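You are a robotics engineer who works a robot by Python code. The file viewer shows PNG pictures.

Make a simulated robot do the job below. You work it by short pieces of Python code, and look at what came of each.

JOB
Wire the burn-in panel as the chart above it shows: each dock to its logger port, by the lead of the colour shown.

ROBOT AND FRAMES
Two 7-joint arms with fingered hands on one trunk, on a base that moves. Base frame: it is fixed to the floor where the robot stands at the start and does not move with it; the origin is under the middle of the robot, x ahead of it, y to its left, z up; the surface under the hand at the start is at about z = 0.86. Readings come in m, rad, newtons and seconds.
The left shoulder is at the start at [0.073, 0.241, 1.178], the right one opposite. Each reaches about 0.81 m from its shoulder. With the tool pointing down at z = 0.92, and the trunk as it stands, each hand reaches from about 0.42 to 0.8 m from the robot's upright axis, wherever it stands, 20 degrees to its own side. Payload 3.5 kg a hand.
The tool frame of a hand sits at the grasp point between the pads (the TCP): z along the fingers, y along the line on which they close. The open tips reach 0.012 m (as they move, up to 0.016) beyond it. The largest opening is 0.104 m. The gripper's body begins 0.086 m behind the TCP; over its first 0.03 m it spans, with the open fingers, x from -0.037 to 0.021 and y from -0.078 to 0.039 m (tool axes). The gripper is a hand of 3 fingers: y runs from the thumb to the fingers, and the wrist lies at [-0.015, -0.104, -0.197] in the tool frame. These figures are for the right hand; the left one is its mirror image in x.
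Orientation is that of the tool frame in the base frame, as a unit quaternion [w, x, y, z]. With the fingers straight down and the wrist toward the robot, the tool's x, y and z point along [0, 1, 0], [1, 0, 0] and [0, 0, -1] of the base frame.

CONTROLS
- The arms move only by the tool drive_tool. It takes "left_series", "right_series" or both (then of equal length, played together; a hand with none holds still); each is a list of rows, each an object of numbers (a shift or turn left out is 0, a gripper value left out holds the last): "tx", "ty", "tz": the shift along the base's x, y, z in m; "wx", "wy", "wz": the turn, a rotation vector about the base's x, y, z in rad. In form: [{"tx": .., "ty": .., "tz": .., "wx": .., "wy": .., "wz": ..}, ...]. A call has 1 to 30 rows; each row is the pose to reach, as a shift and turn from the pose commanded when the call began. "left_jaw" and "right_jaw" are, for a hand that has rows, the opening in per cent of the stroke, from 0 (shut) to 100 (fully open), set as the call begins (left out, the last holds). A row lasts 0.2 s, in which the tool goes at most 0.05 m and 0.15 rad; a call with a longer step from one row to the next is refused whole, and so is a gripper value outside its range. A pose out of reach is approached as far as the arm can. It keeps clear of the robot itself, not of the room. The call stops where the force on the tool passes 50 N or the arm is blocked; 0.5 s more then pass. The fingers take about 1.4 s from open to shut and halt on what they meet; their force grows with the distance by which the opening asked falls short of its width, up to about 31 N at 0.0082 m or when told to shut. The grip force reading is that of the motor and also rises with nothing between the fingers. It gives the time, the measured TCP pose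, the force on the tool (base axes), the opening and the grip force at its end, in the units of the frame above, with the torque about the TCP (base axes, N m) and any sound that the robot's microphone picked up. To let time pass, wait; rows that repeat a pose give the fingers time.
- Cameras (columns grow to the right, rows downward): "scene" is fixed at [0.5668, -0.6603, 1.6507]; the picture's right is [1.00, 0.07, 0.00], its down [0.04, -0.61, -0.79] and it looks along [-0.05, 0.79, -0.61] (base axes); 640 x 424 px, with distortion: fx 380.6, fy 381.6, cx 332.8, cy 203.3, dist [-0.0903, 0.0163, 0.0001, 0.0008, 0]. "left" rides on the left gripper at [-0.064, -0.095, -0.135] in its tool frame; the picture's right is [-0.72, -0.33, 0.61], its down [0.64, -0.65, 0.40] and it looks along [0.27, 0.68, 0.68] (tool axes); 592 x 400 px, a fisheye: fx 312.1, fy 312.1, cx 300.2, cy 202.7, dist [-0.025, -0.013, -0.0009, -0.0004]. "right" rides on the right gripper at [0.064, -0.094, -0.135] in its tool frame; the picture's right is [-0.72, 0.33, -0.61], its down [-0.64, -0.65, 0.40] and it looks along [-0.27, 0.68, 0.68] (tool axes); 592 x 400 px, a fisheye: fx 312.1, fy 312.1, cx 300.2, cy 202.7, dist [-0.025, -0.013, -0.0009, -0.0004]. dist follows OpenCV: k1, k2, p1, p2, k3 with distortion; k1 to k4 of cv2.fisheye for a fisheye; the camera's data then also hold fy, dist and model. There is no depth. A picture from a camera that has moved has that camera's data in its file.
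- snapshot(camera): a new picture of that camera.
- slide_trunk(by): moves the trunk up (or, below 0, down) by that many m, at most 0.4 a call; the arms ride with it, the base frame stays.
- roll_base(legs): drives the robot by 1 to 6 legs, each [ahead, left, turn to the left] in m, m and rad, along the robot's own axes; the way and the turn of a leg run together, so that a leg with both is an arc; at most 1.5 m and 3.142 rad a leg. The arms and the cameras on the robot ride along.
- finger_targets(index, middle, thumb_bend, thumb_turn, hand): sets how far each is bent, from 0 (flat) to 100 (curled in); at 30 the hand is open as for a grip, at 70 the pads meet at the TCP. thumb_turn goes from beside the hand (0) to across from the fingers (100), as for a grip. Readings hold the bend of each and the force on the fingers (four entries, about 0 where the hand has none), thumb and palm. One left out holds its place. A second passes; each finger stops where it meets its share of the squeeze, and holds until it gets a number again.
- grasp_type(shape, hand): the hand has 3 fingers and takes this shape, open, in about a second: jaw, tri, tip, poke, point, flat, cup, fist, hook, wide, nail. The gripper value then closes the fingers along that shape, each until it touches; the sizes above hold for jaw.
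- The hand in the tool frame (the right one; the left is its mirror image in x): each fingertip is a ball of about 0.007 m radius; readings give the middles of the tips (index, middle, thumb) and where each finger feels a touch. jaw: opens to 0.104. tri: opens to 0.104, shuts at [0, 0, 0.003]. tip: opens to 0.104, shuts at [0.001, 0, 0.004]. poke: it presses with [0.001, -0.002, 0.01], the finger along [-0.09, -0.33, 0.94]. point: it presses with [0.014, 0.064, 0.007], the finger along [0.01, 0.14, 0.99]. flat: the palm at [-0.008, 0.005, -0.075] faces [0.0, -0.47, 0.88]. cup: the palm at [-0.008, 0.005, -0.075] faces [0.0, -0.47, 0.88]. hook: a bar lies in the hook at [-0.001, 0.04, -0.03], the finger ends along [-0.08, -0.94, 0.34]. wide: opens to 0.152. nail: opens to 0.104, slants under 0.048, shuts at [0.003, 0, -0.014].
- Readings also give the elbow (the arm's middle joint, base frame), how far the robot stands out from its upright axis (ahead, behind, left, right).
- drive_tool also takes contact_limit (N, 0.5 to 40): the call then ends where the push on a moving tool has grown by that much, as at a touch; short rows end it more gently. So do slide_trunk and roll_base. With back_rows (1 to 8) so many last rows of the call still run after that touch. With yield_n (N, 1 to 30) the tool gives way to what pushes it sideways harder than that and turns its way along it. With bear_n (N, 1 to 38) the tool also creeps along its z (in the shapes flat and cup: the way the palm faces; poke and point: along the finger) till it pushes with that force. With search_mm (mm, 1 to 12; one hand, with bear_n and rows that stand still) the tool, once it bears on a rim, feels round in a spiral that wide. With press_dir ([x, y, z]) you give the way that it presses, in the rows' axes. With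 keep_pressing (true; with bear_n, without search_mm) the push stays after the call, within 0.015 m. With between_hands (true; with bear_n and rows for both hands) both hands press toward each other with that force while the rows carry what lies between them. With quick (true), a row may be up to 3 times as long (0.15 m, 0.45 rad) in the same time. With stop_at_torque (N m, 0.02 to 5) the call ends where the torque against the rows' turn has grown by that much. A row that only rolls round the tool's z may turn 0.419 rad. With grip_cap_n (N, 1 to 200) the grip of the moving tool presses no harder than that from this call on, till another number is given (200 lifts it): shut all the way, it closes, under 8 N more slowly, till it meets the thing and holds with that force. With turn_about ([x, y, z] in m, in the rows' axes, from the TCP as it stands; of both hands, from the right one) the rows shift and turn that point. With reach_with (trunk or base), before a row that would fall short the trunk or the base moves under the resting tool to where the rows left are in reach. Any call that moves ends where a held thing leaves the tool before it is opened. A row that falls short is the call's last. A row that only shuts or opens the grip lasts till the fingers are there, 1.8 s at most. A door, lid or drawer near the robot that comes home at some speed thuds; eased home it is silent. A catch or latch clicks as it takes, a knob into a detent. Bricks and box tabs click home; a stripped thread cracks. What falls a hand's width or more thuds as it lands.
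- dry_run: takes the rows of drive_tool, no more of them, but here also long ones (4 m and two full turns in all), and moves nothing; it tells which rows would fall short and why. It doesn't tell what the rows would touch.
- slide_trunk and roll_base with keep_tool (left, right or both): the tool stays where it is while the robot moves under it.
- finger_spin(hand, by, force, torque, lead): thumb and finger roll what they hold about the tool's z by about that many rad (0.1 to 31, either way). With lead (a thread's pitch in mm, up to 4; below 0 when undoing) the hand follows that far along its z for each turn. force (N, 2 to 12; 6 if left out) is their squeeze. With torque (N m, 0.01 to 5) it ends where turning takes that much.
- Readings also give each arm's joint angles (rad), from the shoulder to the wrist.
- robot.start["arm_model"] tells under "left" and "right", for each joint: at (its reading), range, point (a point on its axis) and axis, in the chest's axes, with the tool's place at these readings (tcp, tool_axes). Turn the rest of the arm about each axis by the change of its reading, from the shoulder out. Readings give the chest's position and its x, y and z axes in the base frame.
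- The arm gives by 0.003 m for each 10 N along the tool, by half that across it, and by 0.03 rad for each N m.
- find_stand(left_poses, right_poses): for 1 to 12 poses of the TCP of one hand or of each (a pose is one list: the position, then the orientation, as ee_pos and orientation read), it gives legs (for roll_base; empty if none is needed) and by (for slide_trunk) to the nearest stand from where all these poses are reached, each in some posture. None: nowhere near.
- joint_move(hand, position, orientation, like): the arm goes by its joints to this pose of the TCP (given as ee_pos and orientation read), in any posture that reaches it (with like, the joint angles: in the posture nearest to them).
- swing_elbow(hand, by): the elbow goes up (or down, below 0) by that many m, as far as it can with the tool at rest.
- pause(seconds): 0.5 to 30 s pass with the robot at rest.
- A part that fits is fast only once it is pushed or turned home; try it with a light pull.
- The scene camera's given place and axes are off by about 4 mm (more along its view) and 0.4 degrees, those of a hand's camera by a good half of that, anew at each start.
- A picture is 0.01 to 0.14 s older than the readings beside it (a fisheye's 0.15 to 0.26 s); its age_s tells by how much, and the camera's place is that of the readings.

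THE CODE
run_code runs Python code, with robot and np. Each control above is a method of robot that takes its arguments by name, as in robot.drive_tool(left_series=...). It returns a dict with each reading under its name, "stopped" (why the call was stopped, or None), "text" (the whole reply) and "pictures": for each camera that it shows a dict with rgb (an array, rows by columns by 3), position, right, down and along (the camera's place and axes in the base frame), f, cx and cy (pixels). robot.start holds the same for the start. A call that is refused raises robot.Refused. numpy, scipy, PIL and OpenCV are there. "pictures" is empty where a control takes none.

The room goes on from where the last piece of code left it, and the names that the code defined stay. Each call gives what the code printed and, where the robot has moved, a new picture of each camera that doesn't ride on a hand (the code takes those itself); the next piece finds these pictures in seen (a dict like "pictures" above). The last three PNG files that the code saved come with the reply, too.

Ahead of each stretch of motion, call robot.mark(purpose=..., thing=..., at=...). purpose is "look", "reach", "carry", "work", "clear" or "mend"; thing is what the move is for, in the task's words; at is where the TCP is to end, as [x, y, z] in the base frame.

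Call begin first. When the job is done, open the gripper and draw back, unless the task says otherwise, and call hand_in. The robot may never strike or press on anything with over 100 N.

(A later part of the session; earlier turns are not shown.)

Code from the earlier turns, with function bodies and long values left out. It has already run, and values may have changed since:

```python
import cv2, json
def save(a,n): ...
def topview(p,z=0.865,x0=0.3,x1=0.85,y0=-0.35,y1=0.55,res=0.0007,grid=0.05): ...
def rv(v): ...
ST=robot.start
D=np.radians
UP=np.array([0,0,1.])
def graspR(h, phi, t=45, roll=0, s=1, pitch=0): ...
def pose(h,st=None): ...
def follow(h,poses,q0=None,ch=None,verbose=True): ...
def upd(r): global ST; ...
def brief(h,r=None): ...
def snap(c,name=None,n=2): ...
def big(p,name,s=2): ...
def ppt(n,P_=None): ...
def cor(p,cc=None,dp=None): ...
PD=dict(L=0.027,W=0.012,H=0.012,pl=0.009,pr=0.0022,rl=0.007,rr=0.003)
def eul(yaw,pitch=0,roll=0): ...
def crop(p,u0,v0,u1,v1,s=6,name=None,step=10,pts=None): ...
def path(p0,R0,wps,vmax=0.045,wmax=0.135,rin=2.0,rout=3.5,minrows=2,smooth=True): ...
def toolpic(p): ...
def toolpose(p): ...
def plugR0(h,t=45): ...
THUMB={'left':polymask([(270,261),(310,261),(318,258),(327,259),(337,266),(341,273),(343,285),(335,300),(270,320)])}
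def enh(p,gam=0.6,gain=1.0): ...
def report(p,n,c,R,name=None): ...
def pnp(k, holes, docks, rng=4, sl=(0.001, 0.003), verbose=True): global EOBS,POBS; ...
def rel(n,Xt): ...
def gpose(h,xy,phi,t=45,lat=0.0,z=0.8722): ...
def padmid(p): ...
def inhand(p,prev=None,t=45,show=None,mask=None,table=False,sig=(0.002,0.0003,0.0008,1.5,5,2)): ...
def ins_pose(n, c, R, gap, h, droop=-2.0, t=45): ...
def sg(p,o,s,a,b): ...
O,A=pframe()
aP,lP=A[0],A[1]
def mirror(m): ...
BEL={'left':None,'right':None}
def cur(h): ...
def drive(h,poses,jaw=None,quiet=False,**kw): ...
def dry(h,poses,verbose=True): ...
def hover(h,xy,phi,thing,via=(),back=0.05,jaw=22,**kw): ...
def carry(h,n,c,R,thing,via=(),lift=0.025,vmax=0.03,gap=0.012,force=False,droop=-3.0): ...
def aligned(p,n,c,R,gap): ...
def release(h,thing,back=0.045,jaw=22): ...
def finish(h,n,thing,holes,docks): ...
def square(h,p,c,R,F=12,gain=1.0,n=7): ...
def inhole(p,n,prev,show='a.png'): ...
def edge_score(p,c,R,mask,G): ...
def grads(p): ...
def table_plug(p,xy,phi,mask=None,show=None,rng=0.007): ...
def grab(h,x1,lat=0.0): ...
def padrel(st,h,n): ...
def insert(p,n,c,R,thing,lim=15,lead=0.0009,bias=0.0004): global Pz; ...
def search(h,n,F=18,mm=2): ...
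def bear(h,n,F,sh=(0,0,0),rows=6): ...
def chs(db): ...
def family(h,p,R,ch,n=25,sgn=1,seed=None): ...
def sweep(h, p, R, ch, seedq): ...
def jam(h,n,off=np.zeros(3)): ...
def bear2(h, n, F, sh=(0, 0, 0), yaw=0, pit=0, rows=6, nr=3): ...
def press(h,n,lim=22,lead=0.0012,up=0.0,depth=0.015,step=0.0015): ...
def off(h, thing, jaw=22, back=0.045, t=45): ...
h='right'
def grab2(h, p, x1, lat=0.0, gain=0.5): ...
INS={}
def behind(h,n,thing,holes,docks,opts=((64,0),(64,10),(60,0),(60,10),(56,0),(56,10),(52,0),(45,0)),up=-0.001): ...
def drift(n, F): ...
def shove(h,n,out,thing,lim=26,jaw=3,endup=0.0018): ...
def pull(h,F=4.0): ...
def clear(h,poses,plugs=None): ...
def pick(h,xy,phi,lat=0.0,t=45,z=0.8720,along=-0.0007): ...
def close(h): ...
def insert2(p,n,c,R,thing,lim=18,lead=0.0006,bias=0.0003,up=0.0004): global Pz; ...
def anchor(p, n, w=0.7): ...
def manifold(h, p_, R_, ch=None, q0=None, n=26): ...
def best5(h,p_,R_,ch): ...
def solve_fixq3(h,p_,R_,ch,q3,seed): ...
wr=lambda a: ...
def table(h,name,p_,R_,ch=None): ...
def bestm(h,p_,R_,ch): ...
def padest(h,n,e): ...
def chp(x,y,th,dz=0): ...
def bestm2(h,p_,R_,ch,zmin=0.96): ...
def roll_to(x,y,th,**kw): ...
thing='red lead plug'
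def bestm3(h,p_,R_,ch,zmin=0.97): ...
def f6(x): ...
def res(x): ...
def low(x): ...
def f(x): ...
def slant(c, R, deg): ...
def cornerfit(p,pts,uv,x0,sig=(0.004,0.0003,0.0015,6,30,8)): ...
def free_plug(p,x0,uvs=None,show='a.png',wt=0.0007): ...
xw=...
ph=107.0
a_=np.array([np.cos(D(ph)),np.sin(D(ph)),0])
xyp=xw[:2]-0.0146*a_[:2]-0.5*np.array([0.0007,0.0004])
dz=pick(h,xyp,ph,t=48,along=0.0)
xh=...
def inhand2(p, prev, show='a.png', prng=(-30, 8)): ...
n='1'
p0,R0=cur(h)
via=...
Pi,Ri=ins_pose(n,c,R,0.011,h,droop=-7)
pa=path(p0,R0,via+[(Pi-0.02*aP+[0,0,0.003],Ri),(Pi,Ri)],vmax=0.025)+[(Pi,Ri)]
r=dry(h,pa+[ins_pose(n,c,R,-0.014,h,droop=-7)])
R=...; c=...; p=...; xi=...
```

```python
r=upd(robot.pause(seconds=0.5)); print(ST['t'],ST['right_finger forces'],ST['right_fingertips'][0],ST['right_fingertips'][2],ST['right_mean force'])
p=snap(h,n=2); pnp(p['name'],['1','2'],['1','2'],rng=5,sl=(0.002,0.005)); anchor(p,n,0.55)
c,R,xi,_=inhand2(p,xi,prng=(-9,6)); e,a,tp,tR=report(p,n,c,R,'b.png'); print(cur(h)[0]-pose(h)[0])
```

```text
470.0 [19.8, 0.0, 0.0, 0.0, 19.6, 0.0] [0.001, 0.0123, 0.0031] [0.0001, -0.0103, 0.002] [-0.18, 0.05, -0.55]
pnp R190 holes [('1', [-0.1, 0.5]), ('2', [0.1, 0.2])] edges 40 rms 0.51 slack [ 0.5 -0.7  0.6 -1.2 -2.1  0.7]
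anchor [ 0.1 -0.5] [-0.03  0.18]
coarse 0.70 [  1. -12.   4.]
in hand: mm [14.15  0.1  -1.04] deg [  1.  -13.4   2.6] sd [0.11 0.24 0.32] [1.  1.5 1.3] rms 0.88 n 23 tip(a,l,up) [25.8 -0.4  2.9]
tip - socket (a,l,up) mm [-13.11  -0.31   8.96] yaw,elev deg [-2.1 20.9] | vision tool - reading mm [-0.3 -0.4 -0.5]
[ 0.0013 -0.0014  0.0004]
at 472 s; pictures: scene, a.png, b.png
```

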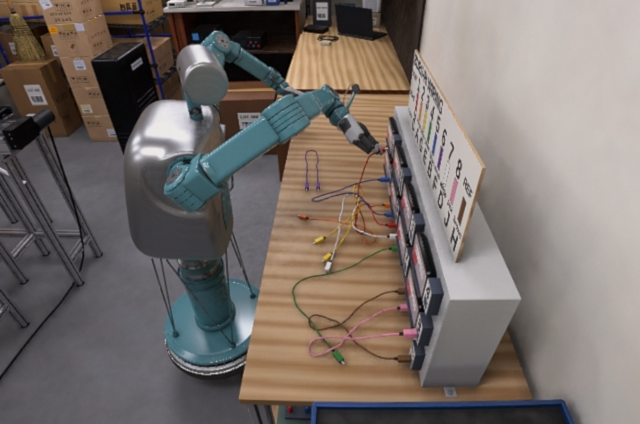

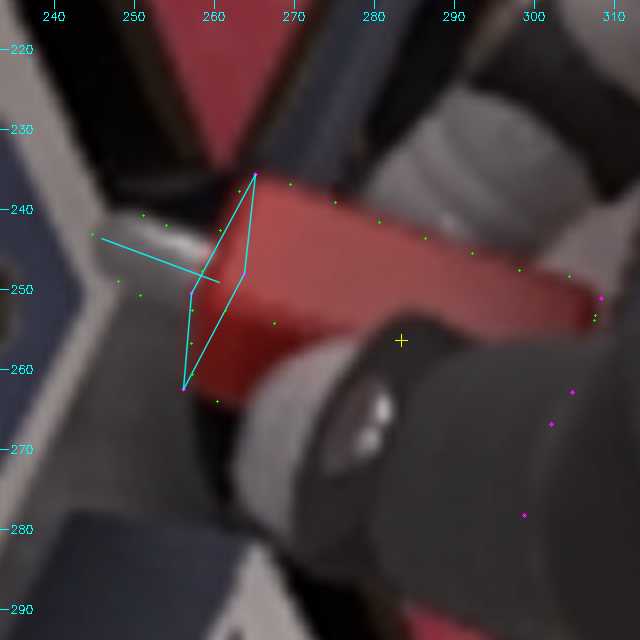

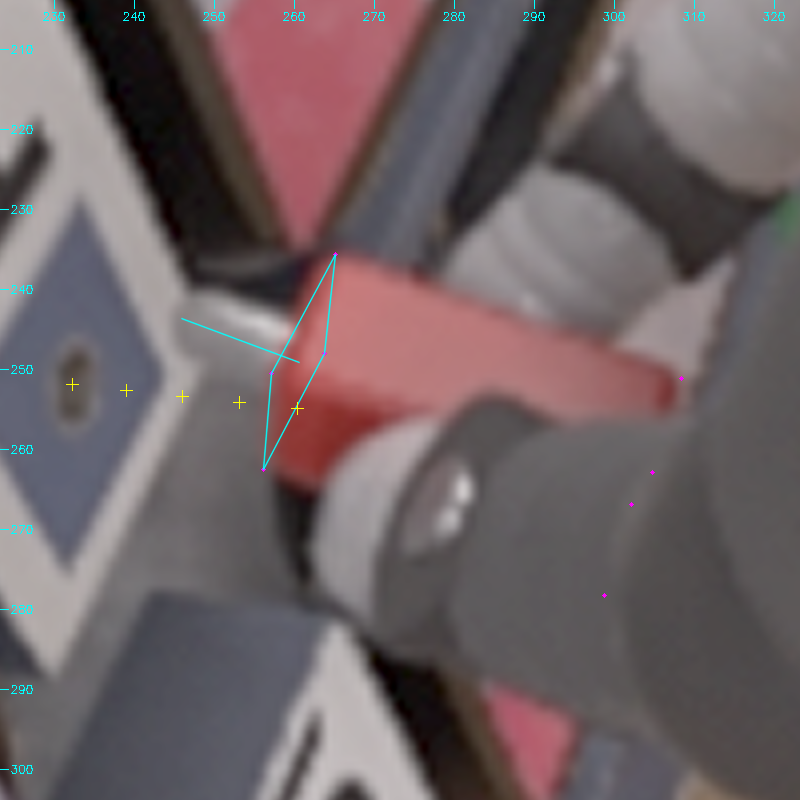

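```python
def tipmove(p,n,c,R,tgt,yaw=None):
    # shift (and yaw) the hand so that the pin's tip gets to tgt (a,l,up) from the socket
    h=p['cam']; tp,tR=toolpose(cor(p)); p0,R0=cur(h); a=A@tR@R[:,0]
    Rw=rv(UP*(-np.arctan2(a[1],a[0]) if yaw is None else D(yaw)))
    tipT=c+R[:,0]*PD['pl']; dp=ppt(n)+np.array(tgt)@A-Rw@tR@tipT-tp
    return p0+dp,Rw@R0
p0,R0=cur(h); Pa,Ra=tipmove(p,n,c,R,(-0.004,0.0,-0.0019)); Pa=Pa-0.5*(p0-pose(h)[0])
pa=path(p0,R0,[(Pa,Ra)],vmax=0.005,wmax=0.03,rin=1,rout=1)+[(Pa,Ra)]
drive(h,pa); print(cur(h)[0]-pose(h)[0])
p=snap(h,n=2); pnp(p['name'],['1','2'],['1','2'],rng=5,sl=(0.002,0.005)); anchor(p,n,0.7)
c,R,xi,_=inhand(p,xi,show='a.png',sig=(0.001,0.0003,0.0006,2,4,2)); e,a,tp,tR=report(p,n,c,R,'b.png')
```

```text
t=476.1 stop=None p=[0.6481 0.3147 1.0872] F=[0.0, -0.5, 0.0] T=[-0.02, -0.02, 0.04] w=0.0103 g=21.0 ff=[19.4, 0.0, 0.0, 0.0, 19.3, 0.0]
   tips [[0.0006, 0.0112, 0.0024], [-0.0088, -0.0017, -0.0589], [0.0008, -0.0099, 0.0019]] q [2.375, 0.077, -2.056, 1.454, -1.822, 1.873, 0.105]
    right_touch: [[0.0005, 0.0081, 0.003], -, [0.0012, -0.0049, 0.0033]] | right joints allow a turn about the tool's z of: [3.316, -2.094]
[ 0.0021  0.0002 -0.0004]
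pnp R191 holes [('1', [-0.4, 0.4]), ('2', [0.1, 0.2])] edges 39 rms 0.56 slack [-0.3 -0.2  1.1 -2.1 -2.1  0.2]
anchor [ 0.4 -0.4] [-0.17  0.19]
in hand: mm [14.17  0.07 -1.05] deg [ -0.2 -17.7   0.9] sd [0.09 0.23 0.33] [0.9 1.2 1.3] rms 0.73 n 23 tip(a,l,up) [25.2 -1.1  4.9]
tip - socket (a,l,up) mm [-5.69 -0.17  0.47] yaw,elev deg [-1.3 24.9] | vision tool - reading mm [ 0.2  0.9 -0.5]
at 477 s; pictures: scene, a.png, b.png
```

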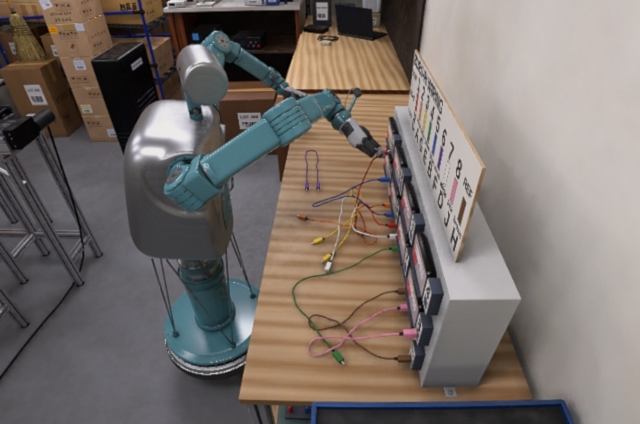

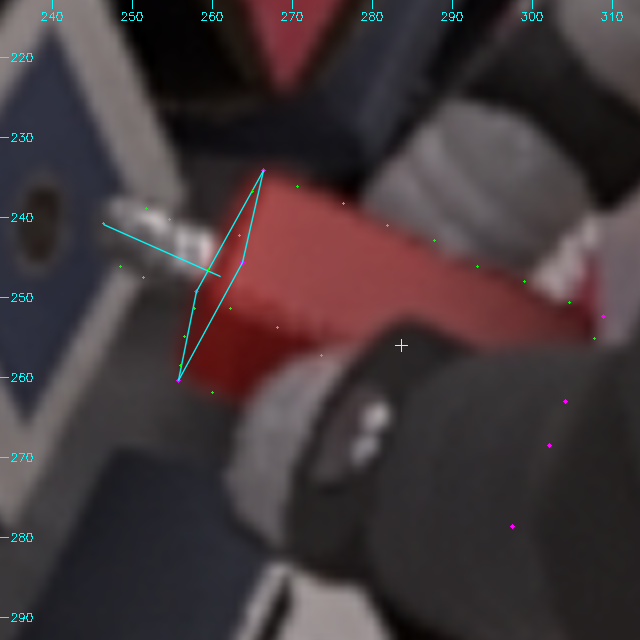

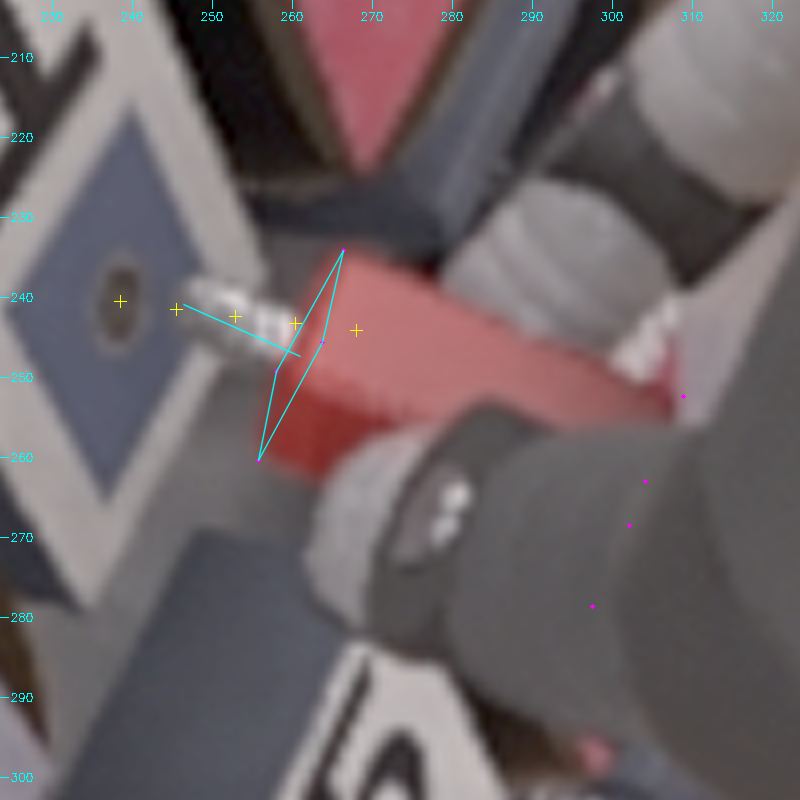

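```python
tp,tR=toolpose(cor(p)); p0,R0=cur(h); INS['e']=tp-p0; INS['dR']=tR@R0.T; m0=pose(h)[0]; Pz=m0+0.0057*aP
robot.mark(purpose='work',thing=thing,at=(Pz+0.0095*aP+0.01*UP).tolist())
pa=[(p0+aP*0.0013*i+UP*0.0004*max(i-5,0),R0) for i in range(1,11)]
r=drive(h,pa,contact_limit=3.5); print('moved a,l,up',np.round(A@(pose(h)[0]-m0)*1e3,1),padrel(ST,h,n))
p=snap(h,n=2); crop(enh(p),230,215,320,285,11,'c.png',step=10)
```

```text
t=478.8 stop=stopped in row 8 (right hand): the force on the tool changed by as much as was asked; the commanded pose now lies on the row's line, as far along as the tool got p=[0.6571 0.3109 1.0876] F=[0.4, -5.8, 0.4] T=[0.07, -0.03, -0.12] w=0.0127 g=18.1 ff=[17.6, 0.0, 0.1, 0.0, 13.1, 0.0]
   tips [[0.0123, 0.0091, 0.0035], [-0.0088, -0.0017, -0.0589], [-0.0026, -0.0071, 0.0019]] q [2.367, 0.077, -2.065, 1.419, -1.833, 1.862, 0.084]
    right_touch: [[0.0103, 0.0071, 0.0024], -, [0.0, -0.0024, 0.0016]] | right joints allow a turn about the tool's z of: [3.316, -2.094] | stopped in row 8 (right hand): the force on the tool changed by as much as was asked; the commanded pose now lies on the row's line, as far along as the tool got
moved a,l,up [ 8.8 -4.3  0.4] (array([-16.6,  -5.6,  -4.4]), array([ 0.1, -5.8,  0.4]))
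at 480 s; pictures: scene, c.png
```

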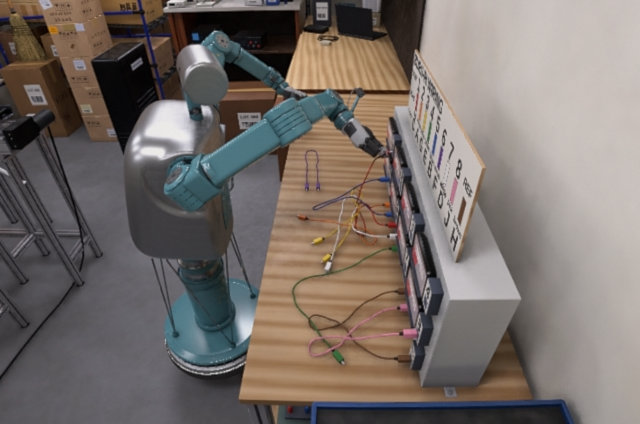

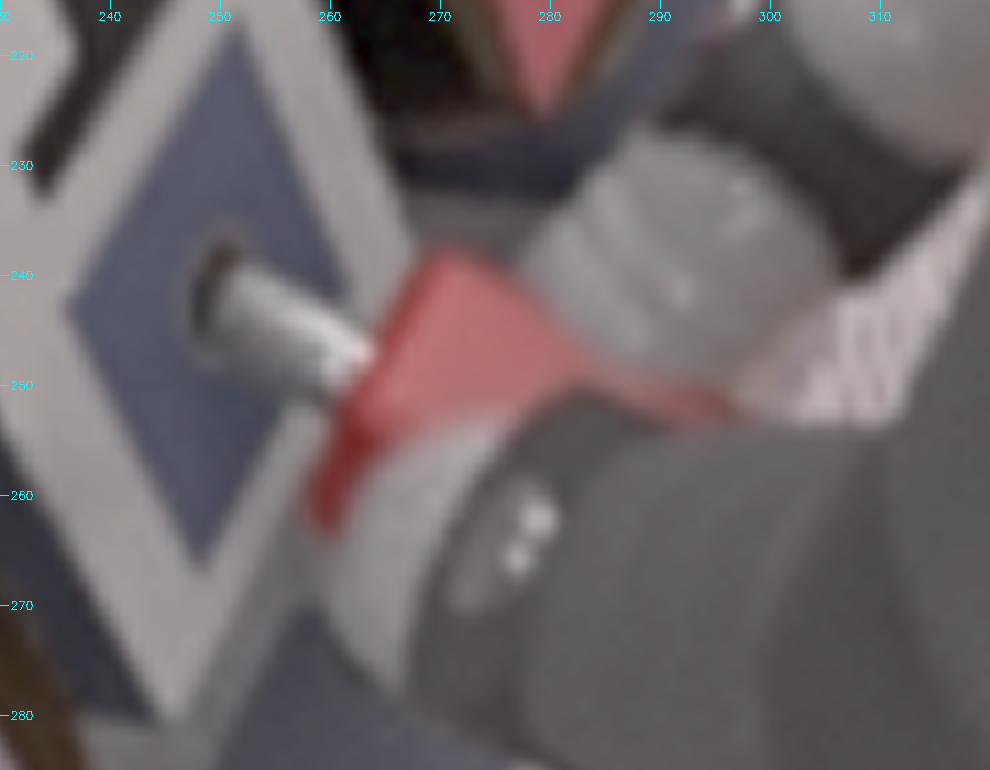

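```python
BEL[h]=None; p0,R0=cur(h); T_=np.array([0.515,0.56,0.884]); robot.mark(purpose='mend',thing=thing,at=T_.tolist())
pa=path(p0,R0,[(p0-0.02*aP-0.008*UP,R0),(np.array([0.585,0.335,1.04]),graspR(h,35,40)),(np.array([0.535,0.385,0.96]),graspR(h,85,32)),(np.array([0.522,0.44,0.90]),graspR(h,100,30))],vmax=0.022)
r=drive(h,pa,jaw=0,grip_cap_n=11)
p=snap(h,n=1); big(p,'a.png')
```

```text
t=484.6 stop=None p=[0.5222 0.4433 0.8993] F=[0.3, -1.1, 0.5] T=[0.01, 0.03, 0.03] w=0.0073 g=4.6 ff=[3.7, 0.1, 0.0, 0.0, 3.7, 0.1]
   tips [[0.0014, 0.0088, 0.003], [-0.0087, -0.0018, -0.0573], [0.0012, -0.0105, 0.0033]] q [2.126, 0.387, -2.096, 1.96, -2.349, 0.806, -0.859]
    right_touch: [[0.001, 0.006, 0.0025], -, [0.001, -0.0075, 0.0031]] | right joints allow a turn about the tool's z of: [6.283, -2.793]
at 485 s; pictures: scene, a.png
```

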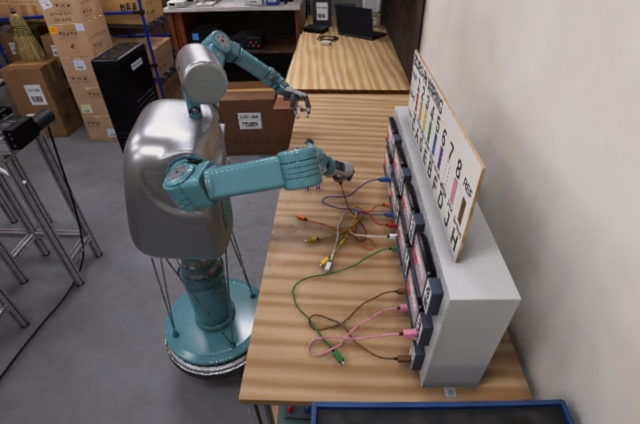

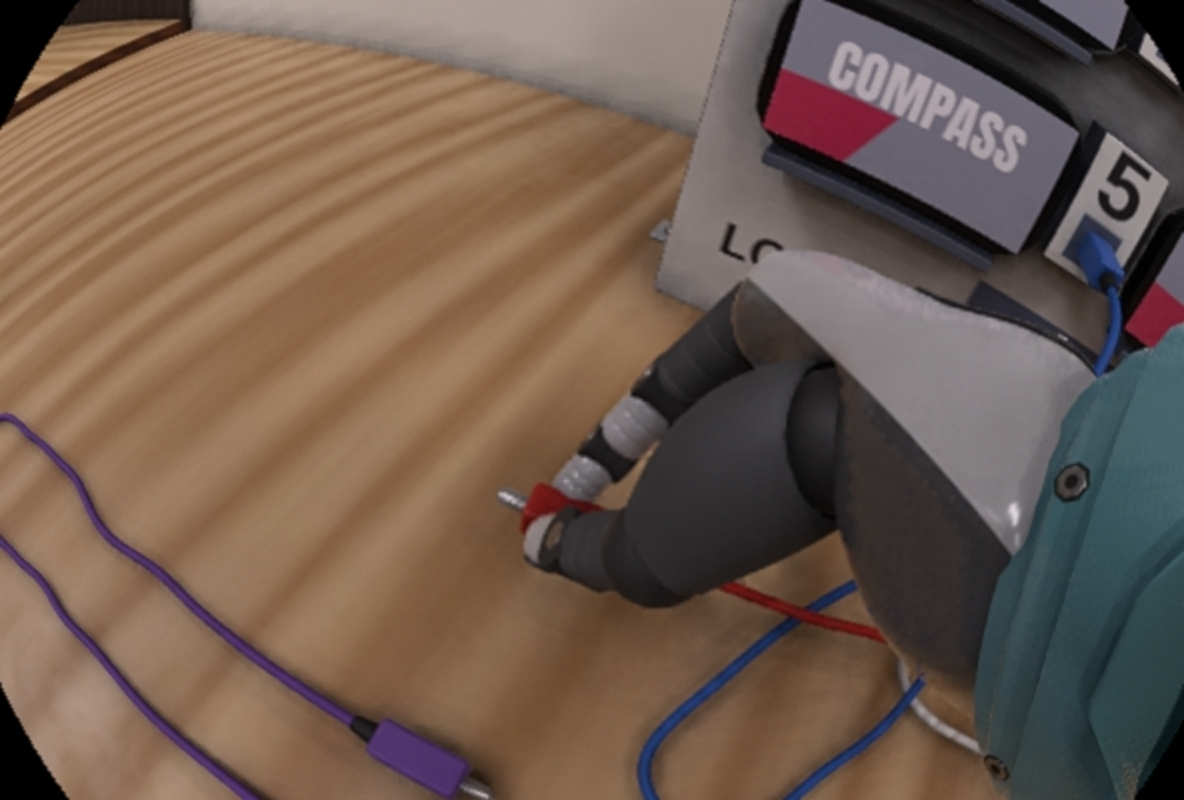

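```python
p0,R0=cur(h); T_=np.array([0.517,0.565,0.886]); pa=path(p0,R0,[(T_,graspR(h,97,30))],vmax=0.02)
r=dry(h,pa)
if 'every row' in r['text']:
    robot.mark(purpose='mend',thing='red lead cord',at=T_.tolist()); r=drive(h,pa,jaw=0,grip_cap_n=14,contact_limit=3.5)
    p=snap(h,n=1); big(p,'a.png'); s=snap('scene'); save(topview(cor(s),x0=0.33,x1=0.75,y0=-0.05,y1=0.65,res=0.0006),'c.png')
```

```text
every row is in reach
t=490.3 stop=None p=[0.519  0.5699 0.8859] F=[-0.2, -0.9, -1.2] T=[0.0, 0.0, -0.01] w=0.0083 g=6.2 ff=[5.0, 0.0, 0.1, 0.1, 5.0, 0.0]
   tips [[0.001, 0.01, 0.0029], [-0.0097, -0.0025, -0.0583], [0.0015, -0.0089, 0.0015]] q [2.03, -0.021, -2.025, 1.538, -2.22, 0.859, -0.859]
    right_touch: [[0.0005, 0.0073, 0.0026], -, [0.0005, -0.0064, 0.0018]] | right joints allow a turn about the tool's z of: [1.222, -2.269]
at 491 s; pictures: scene, a.png, c.png
```

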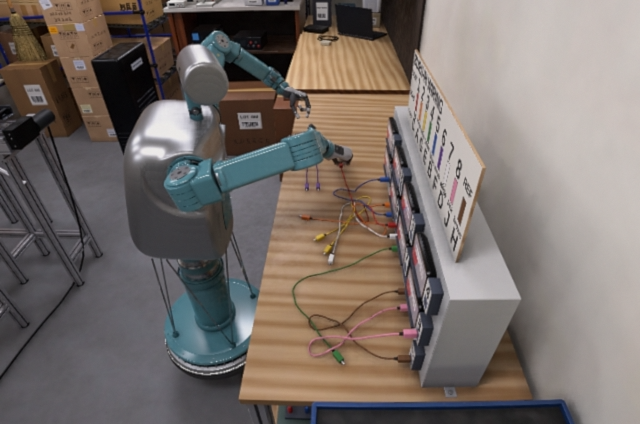

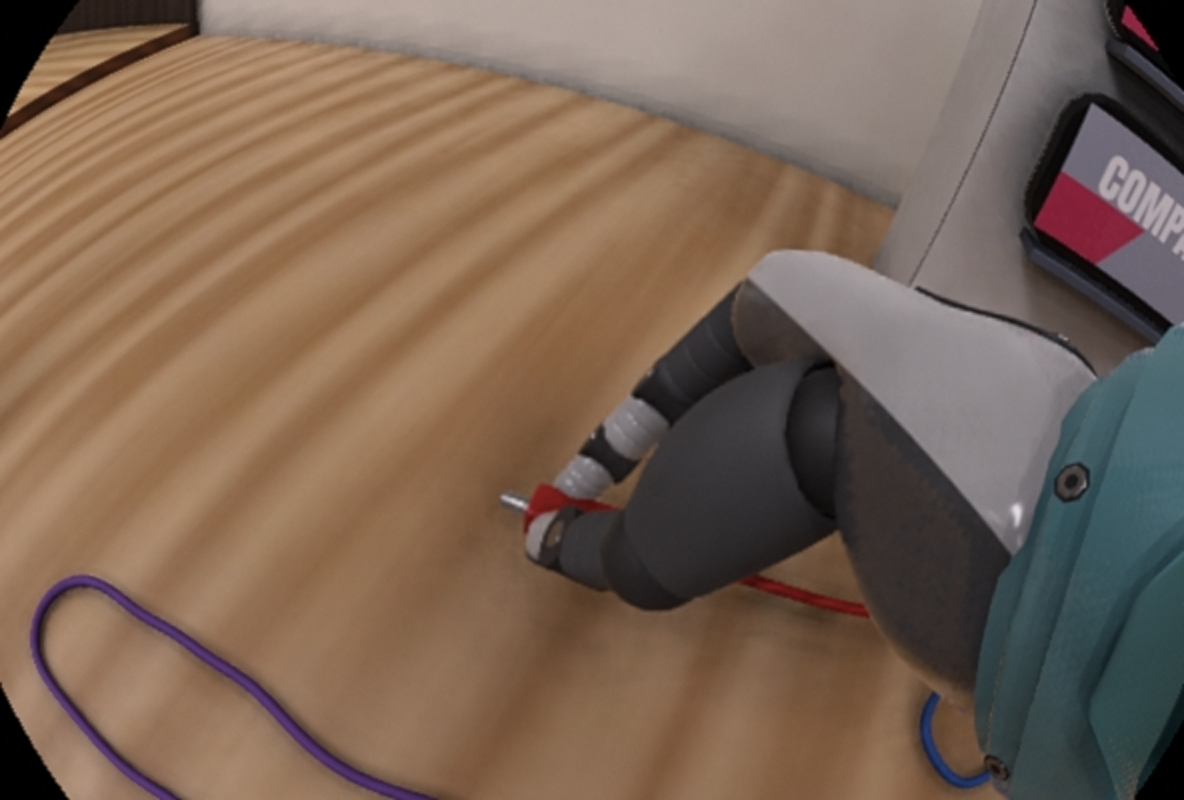

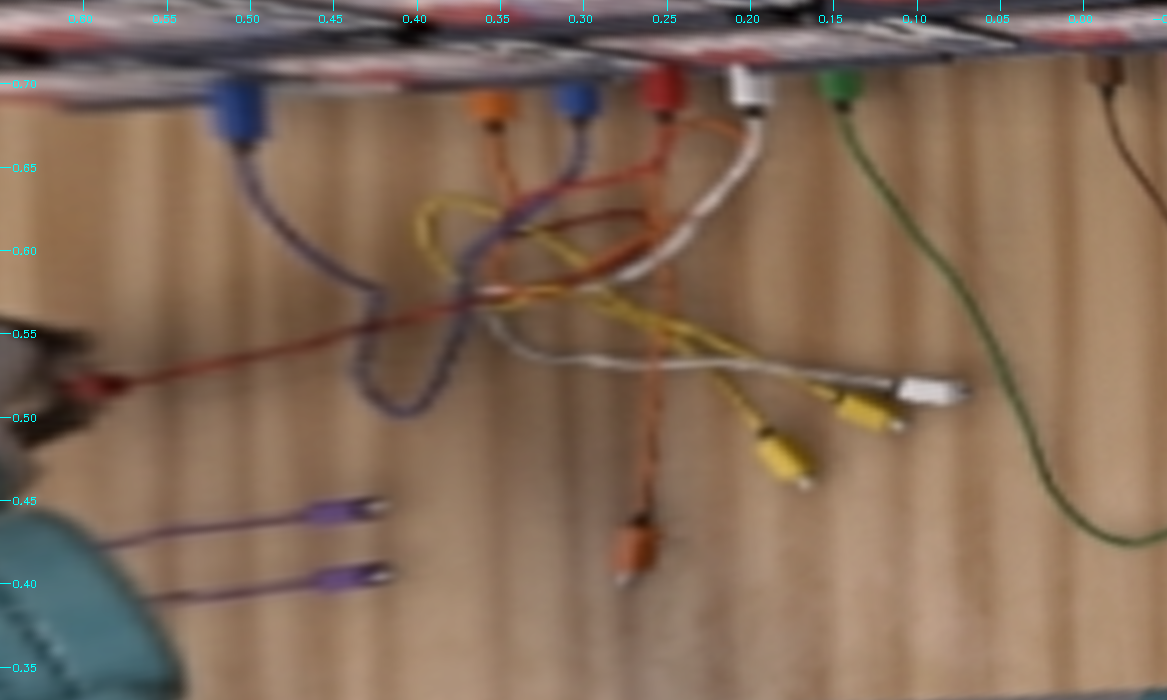

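```python
s=snap('scene',n=8)
a=s['rgb'][185:255,325:400].astype(np.float32); a=cv2.resize(a,None,fx=14,fy=14,interpolation=cv2.INTER_LANCZOS4); b=cv2.GaussianBlur(a,(0,0),16); save(np.clip(a+1.3*(a-b),0,255).astype(np.uint8),'a.png')
pl=snap('left',n=4); big(pl,'b.png')
r=upd(robot.pause(seconds=0.5)); print(ST['right_mean force'],ST['right_grip_force'])
```

```text
[0.54, -0.91, -0.24] 6.1
at 492 s; pictures: scene, a.png, b.png
```

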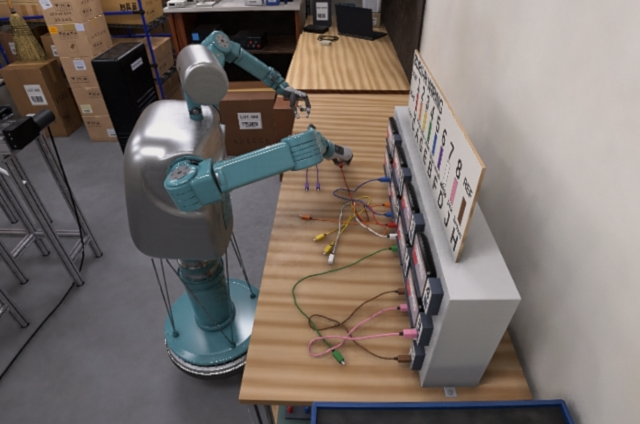

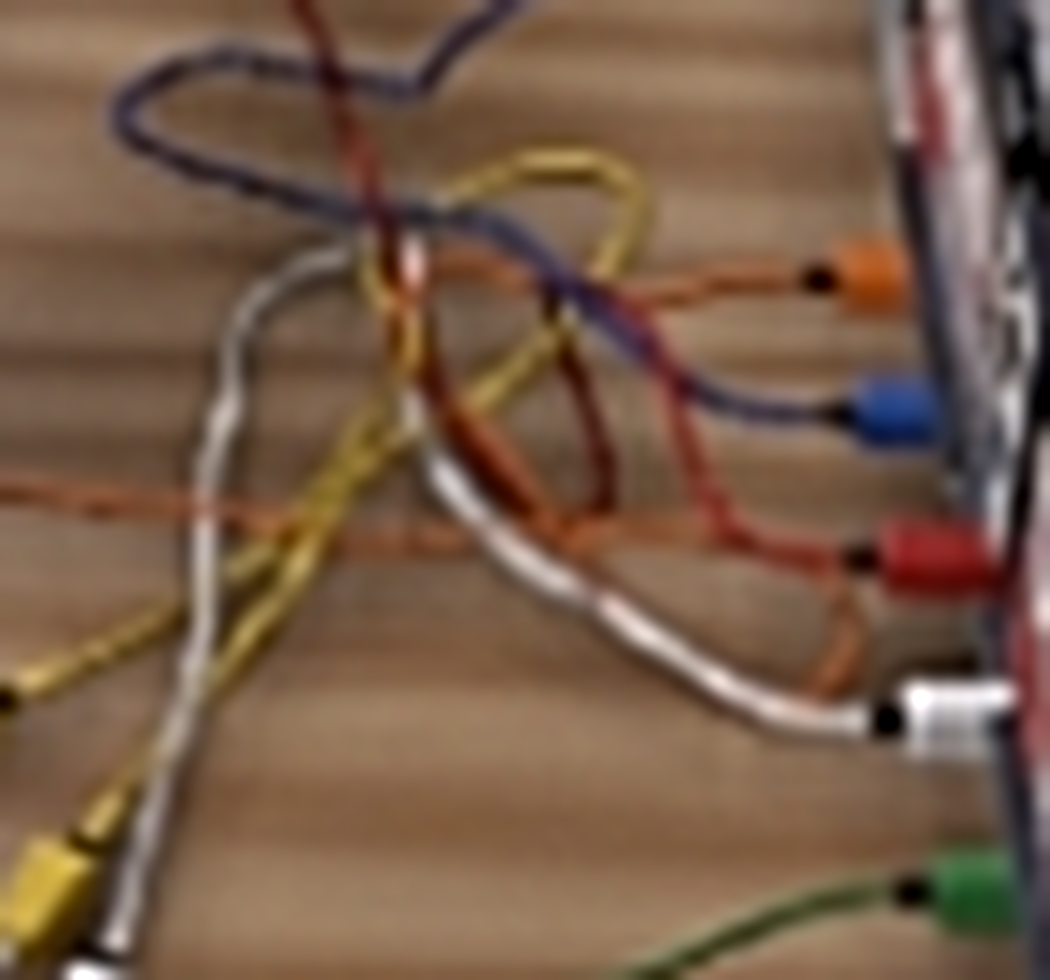

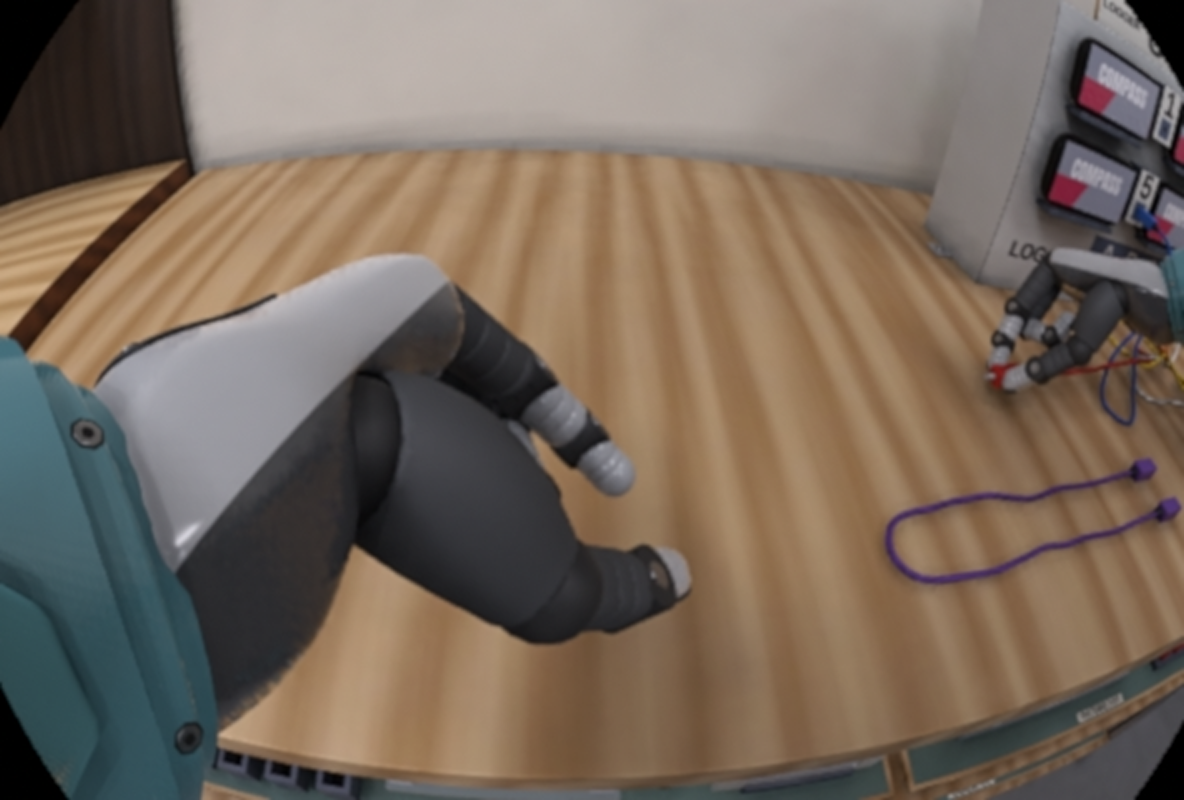

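```python
p0,R0=cur(h); T_=np.array([0.510,0.645,0.884]); pa=path(p0,R0,[(T_,graspR(h,98,30))],vmax=0.02)
r=dry(h,pa)
if 'every row' in r['text']:
    robot.mark(purpose='mend',thing='red lead cord',at=T_.tolist()); r=drive(h,pa,contact_limit=2.8)
    p=snap(h,n=1); big(p,'a.png'); s=snap('scene',n=4); save(topview(cor(s),x0=0.33,x1=0.75,y0=-0.0,y1=0.72,res=0.0006),'c.png')
```

```text
every row is in reach
t=495.6 stop=None p=[0.5111 0.65   0.8846] F=[0.7, -1.8, 0.0] T=[0.01, -0.02, 0.01] w=0.0085 g=6.4 ff=[5.5, 0.1, 0.0, 0.0, 5.4, 0.0]
   tips [[0.0009, 0.0103, 0.0042], [-0.0097, -0.0025, -0.0583], [0.0015, -0.0089, 0.0015]] q [1.719, -0.22, -1.665, 1.141, -2.328, 1.026, -1.241]
    right_touch: [[0.0013, 0.0071, 0.0023], -, [0.0012, -0.0061, 0.0024]] | right joints allow a turn about the tool's z of: [0.349, -1.745]
at 500 s; pictures: scene, a.png, c.png
```

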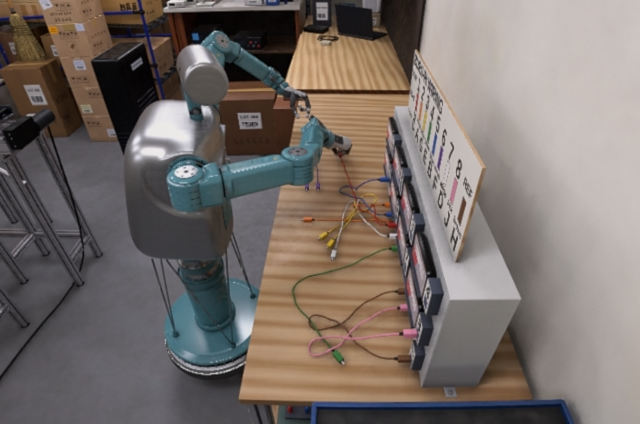

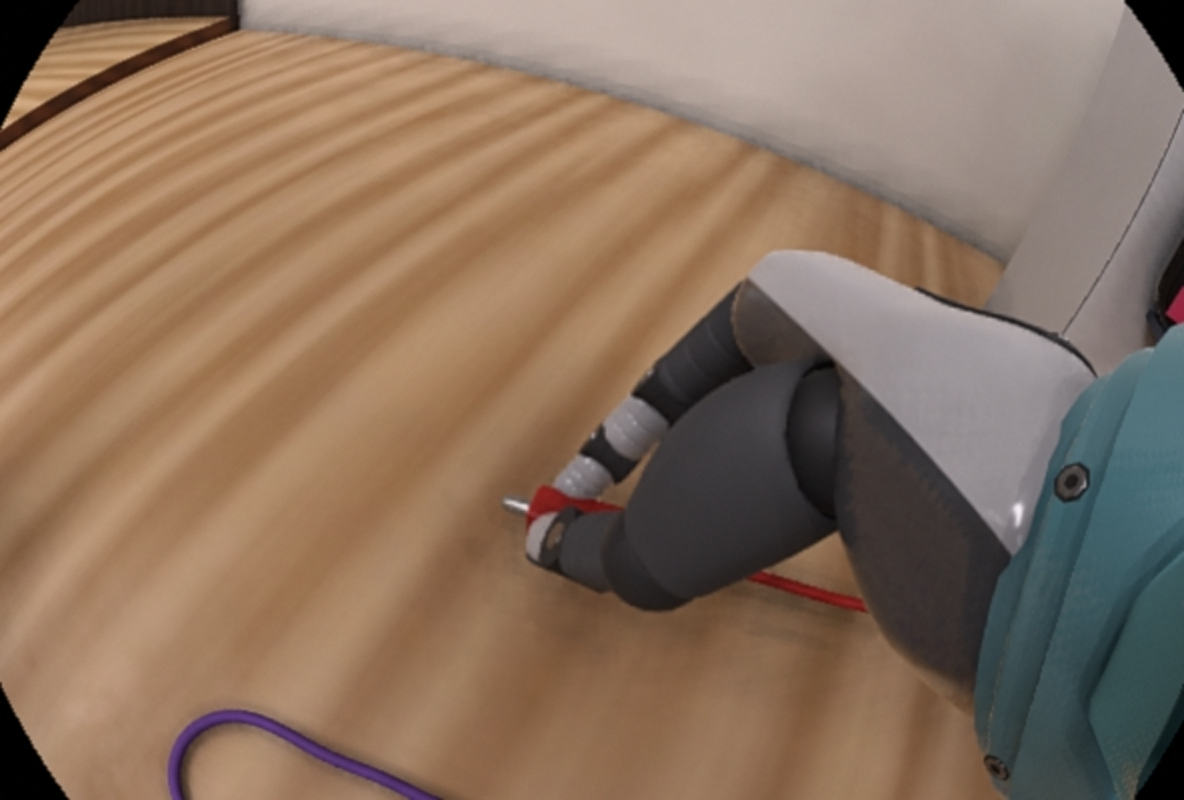

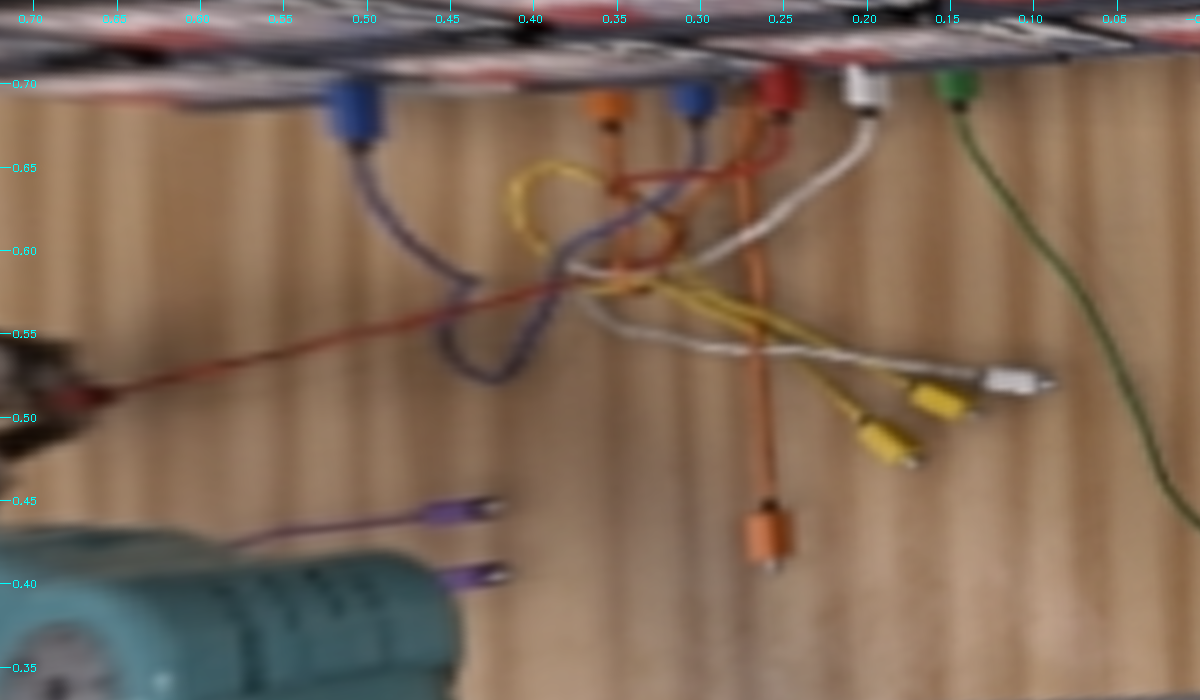

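```python
p0,R0=cur(h); T_=np.array([0.521,0.595,0.8795]); Rq=graspR(h,100,28)
pa=path(p0,R0,[(T_,Rq)],vmax=0.02)
robot.mark(purpose='mend',thing=thing,at=(T_-0.006*UP).tolist()); drive(h,pa,quiet=True)
p0,R0=cur(h); drive(h,[(p0-UP*0.002*i,R0) for i in range(1,5)],contact_limit=2.0)
p0,R0=cur(h); Rn=graspR(h,101,45); ctr=p0-0.006*np.array([np.cos(D(100)),np.sin(D(100)),0]); ctr[2]=0.872
tgt=ctr-0.04*Rn[:,2]
pa=[(p0,R0),(p0+[0,0,0.001],R0)]+path(p0+[0,0,0.001],R0,[(p0-0.012*R0[:,2],R0),(tgt,Rn)],vmax=0.012,wmax=0.1,rin=1,rout=2)
drive(h,pa,jaw=22); p=snap(h); big(p,'a.png'); crop(p,190,220,320,320,9,'b.png')
s=snap('scene',n=3); save(topview(cor(s),x0=0.33,x1=0.75,y0=-0.0,y1=0.72,res=0.0006),'c.png')
```

```text
t=502.5 stop=None p=[0.5201 0.5994 0.8718] F=[-0.6, -0.4, 1.6] T=[-0.02, 0.0, 0.03] w=0.0086 g=6.0 ff=[5.5, 0.0, 0.0, 0.0, 5.8, 0.0]
   tips [[0.0009, 0.0103, 0.0042], [-0.0097, -0.0025, -0.0583], [0.0008, -0.0107, 0.0033]] q [1.672, -0.04, -1.623, 1.356, -2.386, 1.072, -1.285]
    right_touch: [[0.0012, 0.0069, 0.0028], -, [0.0011, -0.0055, 0.0027]] | right joints allow a turn about the tool's z of: [0.873, -1.92]
t=505.5 stop=None p=[0.5284 0.5671 0.8991] F=[0.1, 0.5, -0.1] T=[0.02, 0.01, -0.01] w=0.0232 g=0.0 ff=[0.0, 0.0, 0.1, 0.0, 0.0, 0.0]
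   tips [[0.0, 0.0179, 0.0039], [-0.0089, -0.003, -0.0472], [-0.0002, -0.0186, 0.0041]] q [1.578, 0.225, -1.539, 1.625, -2.546, 0.887, -1.126]
    right joints allow a turn about the tool's z of: [1.745, -2.094]
at 506 s; pictures: scene, a.png, b.png, c.png
```

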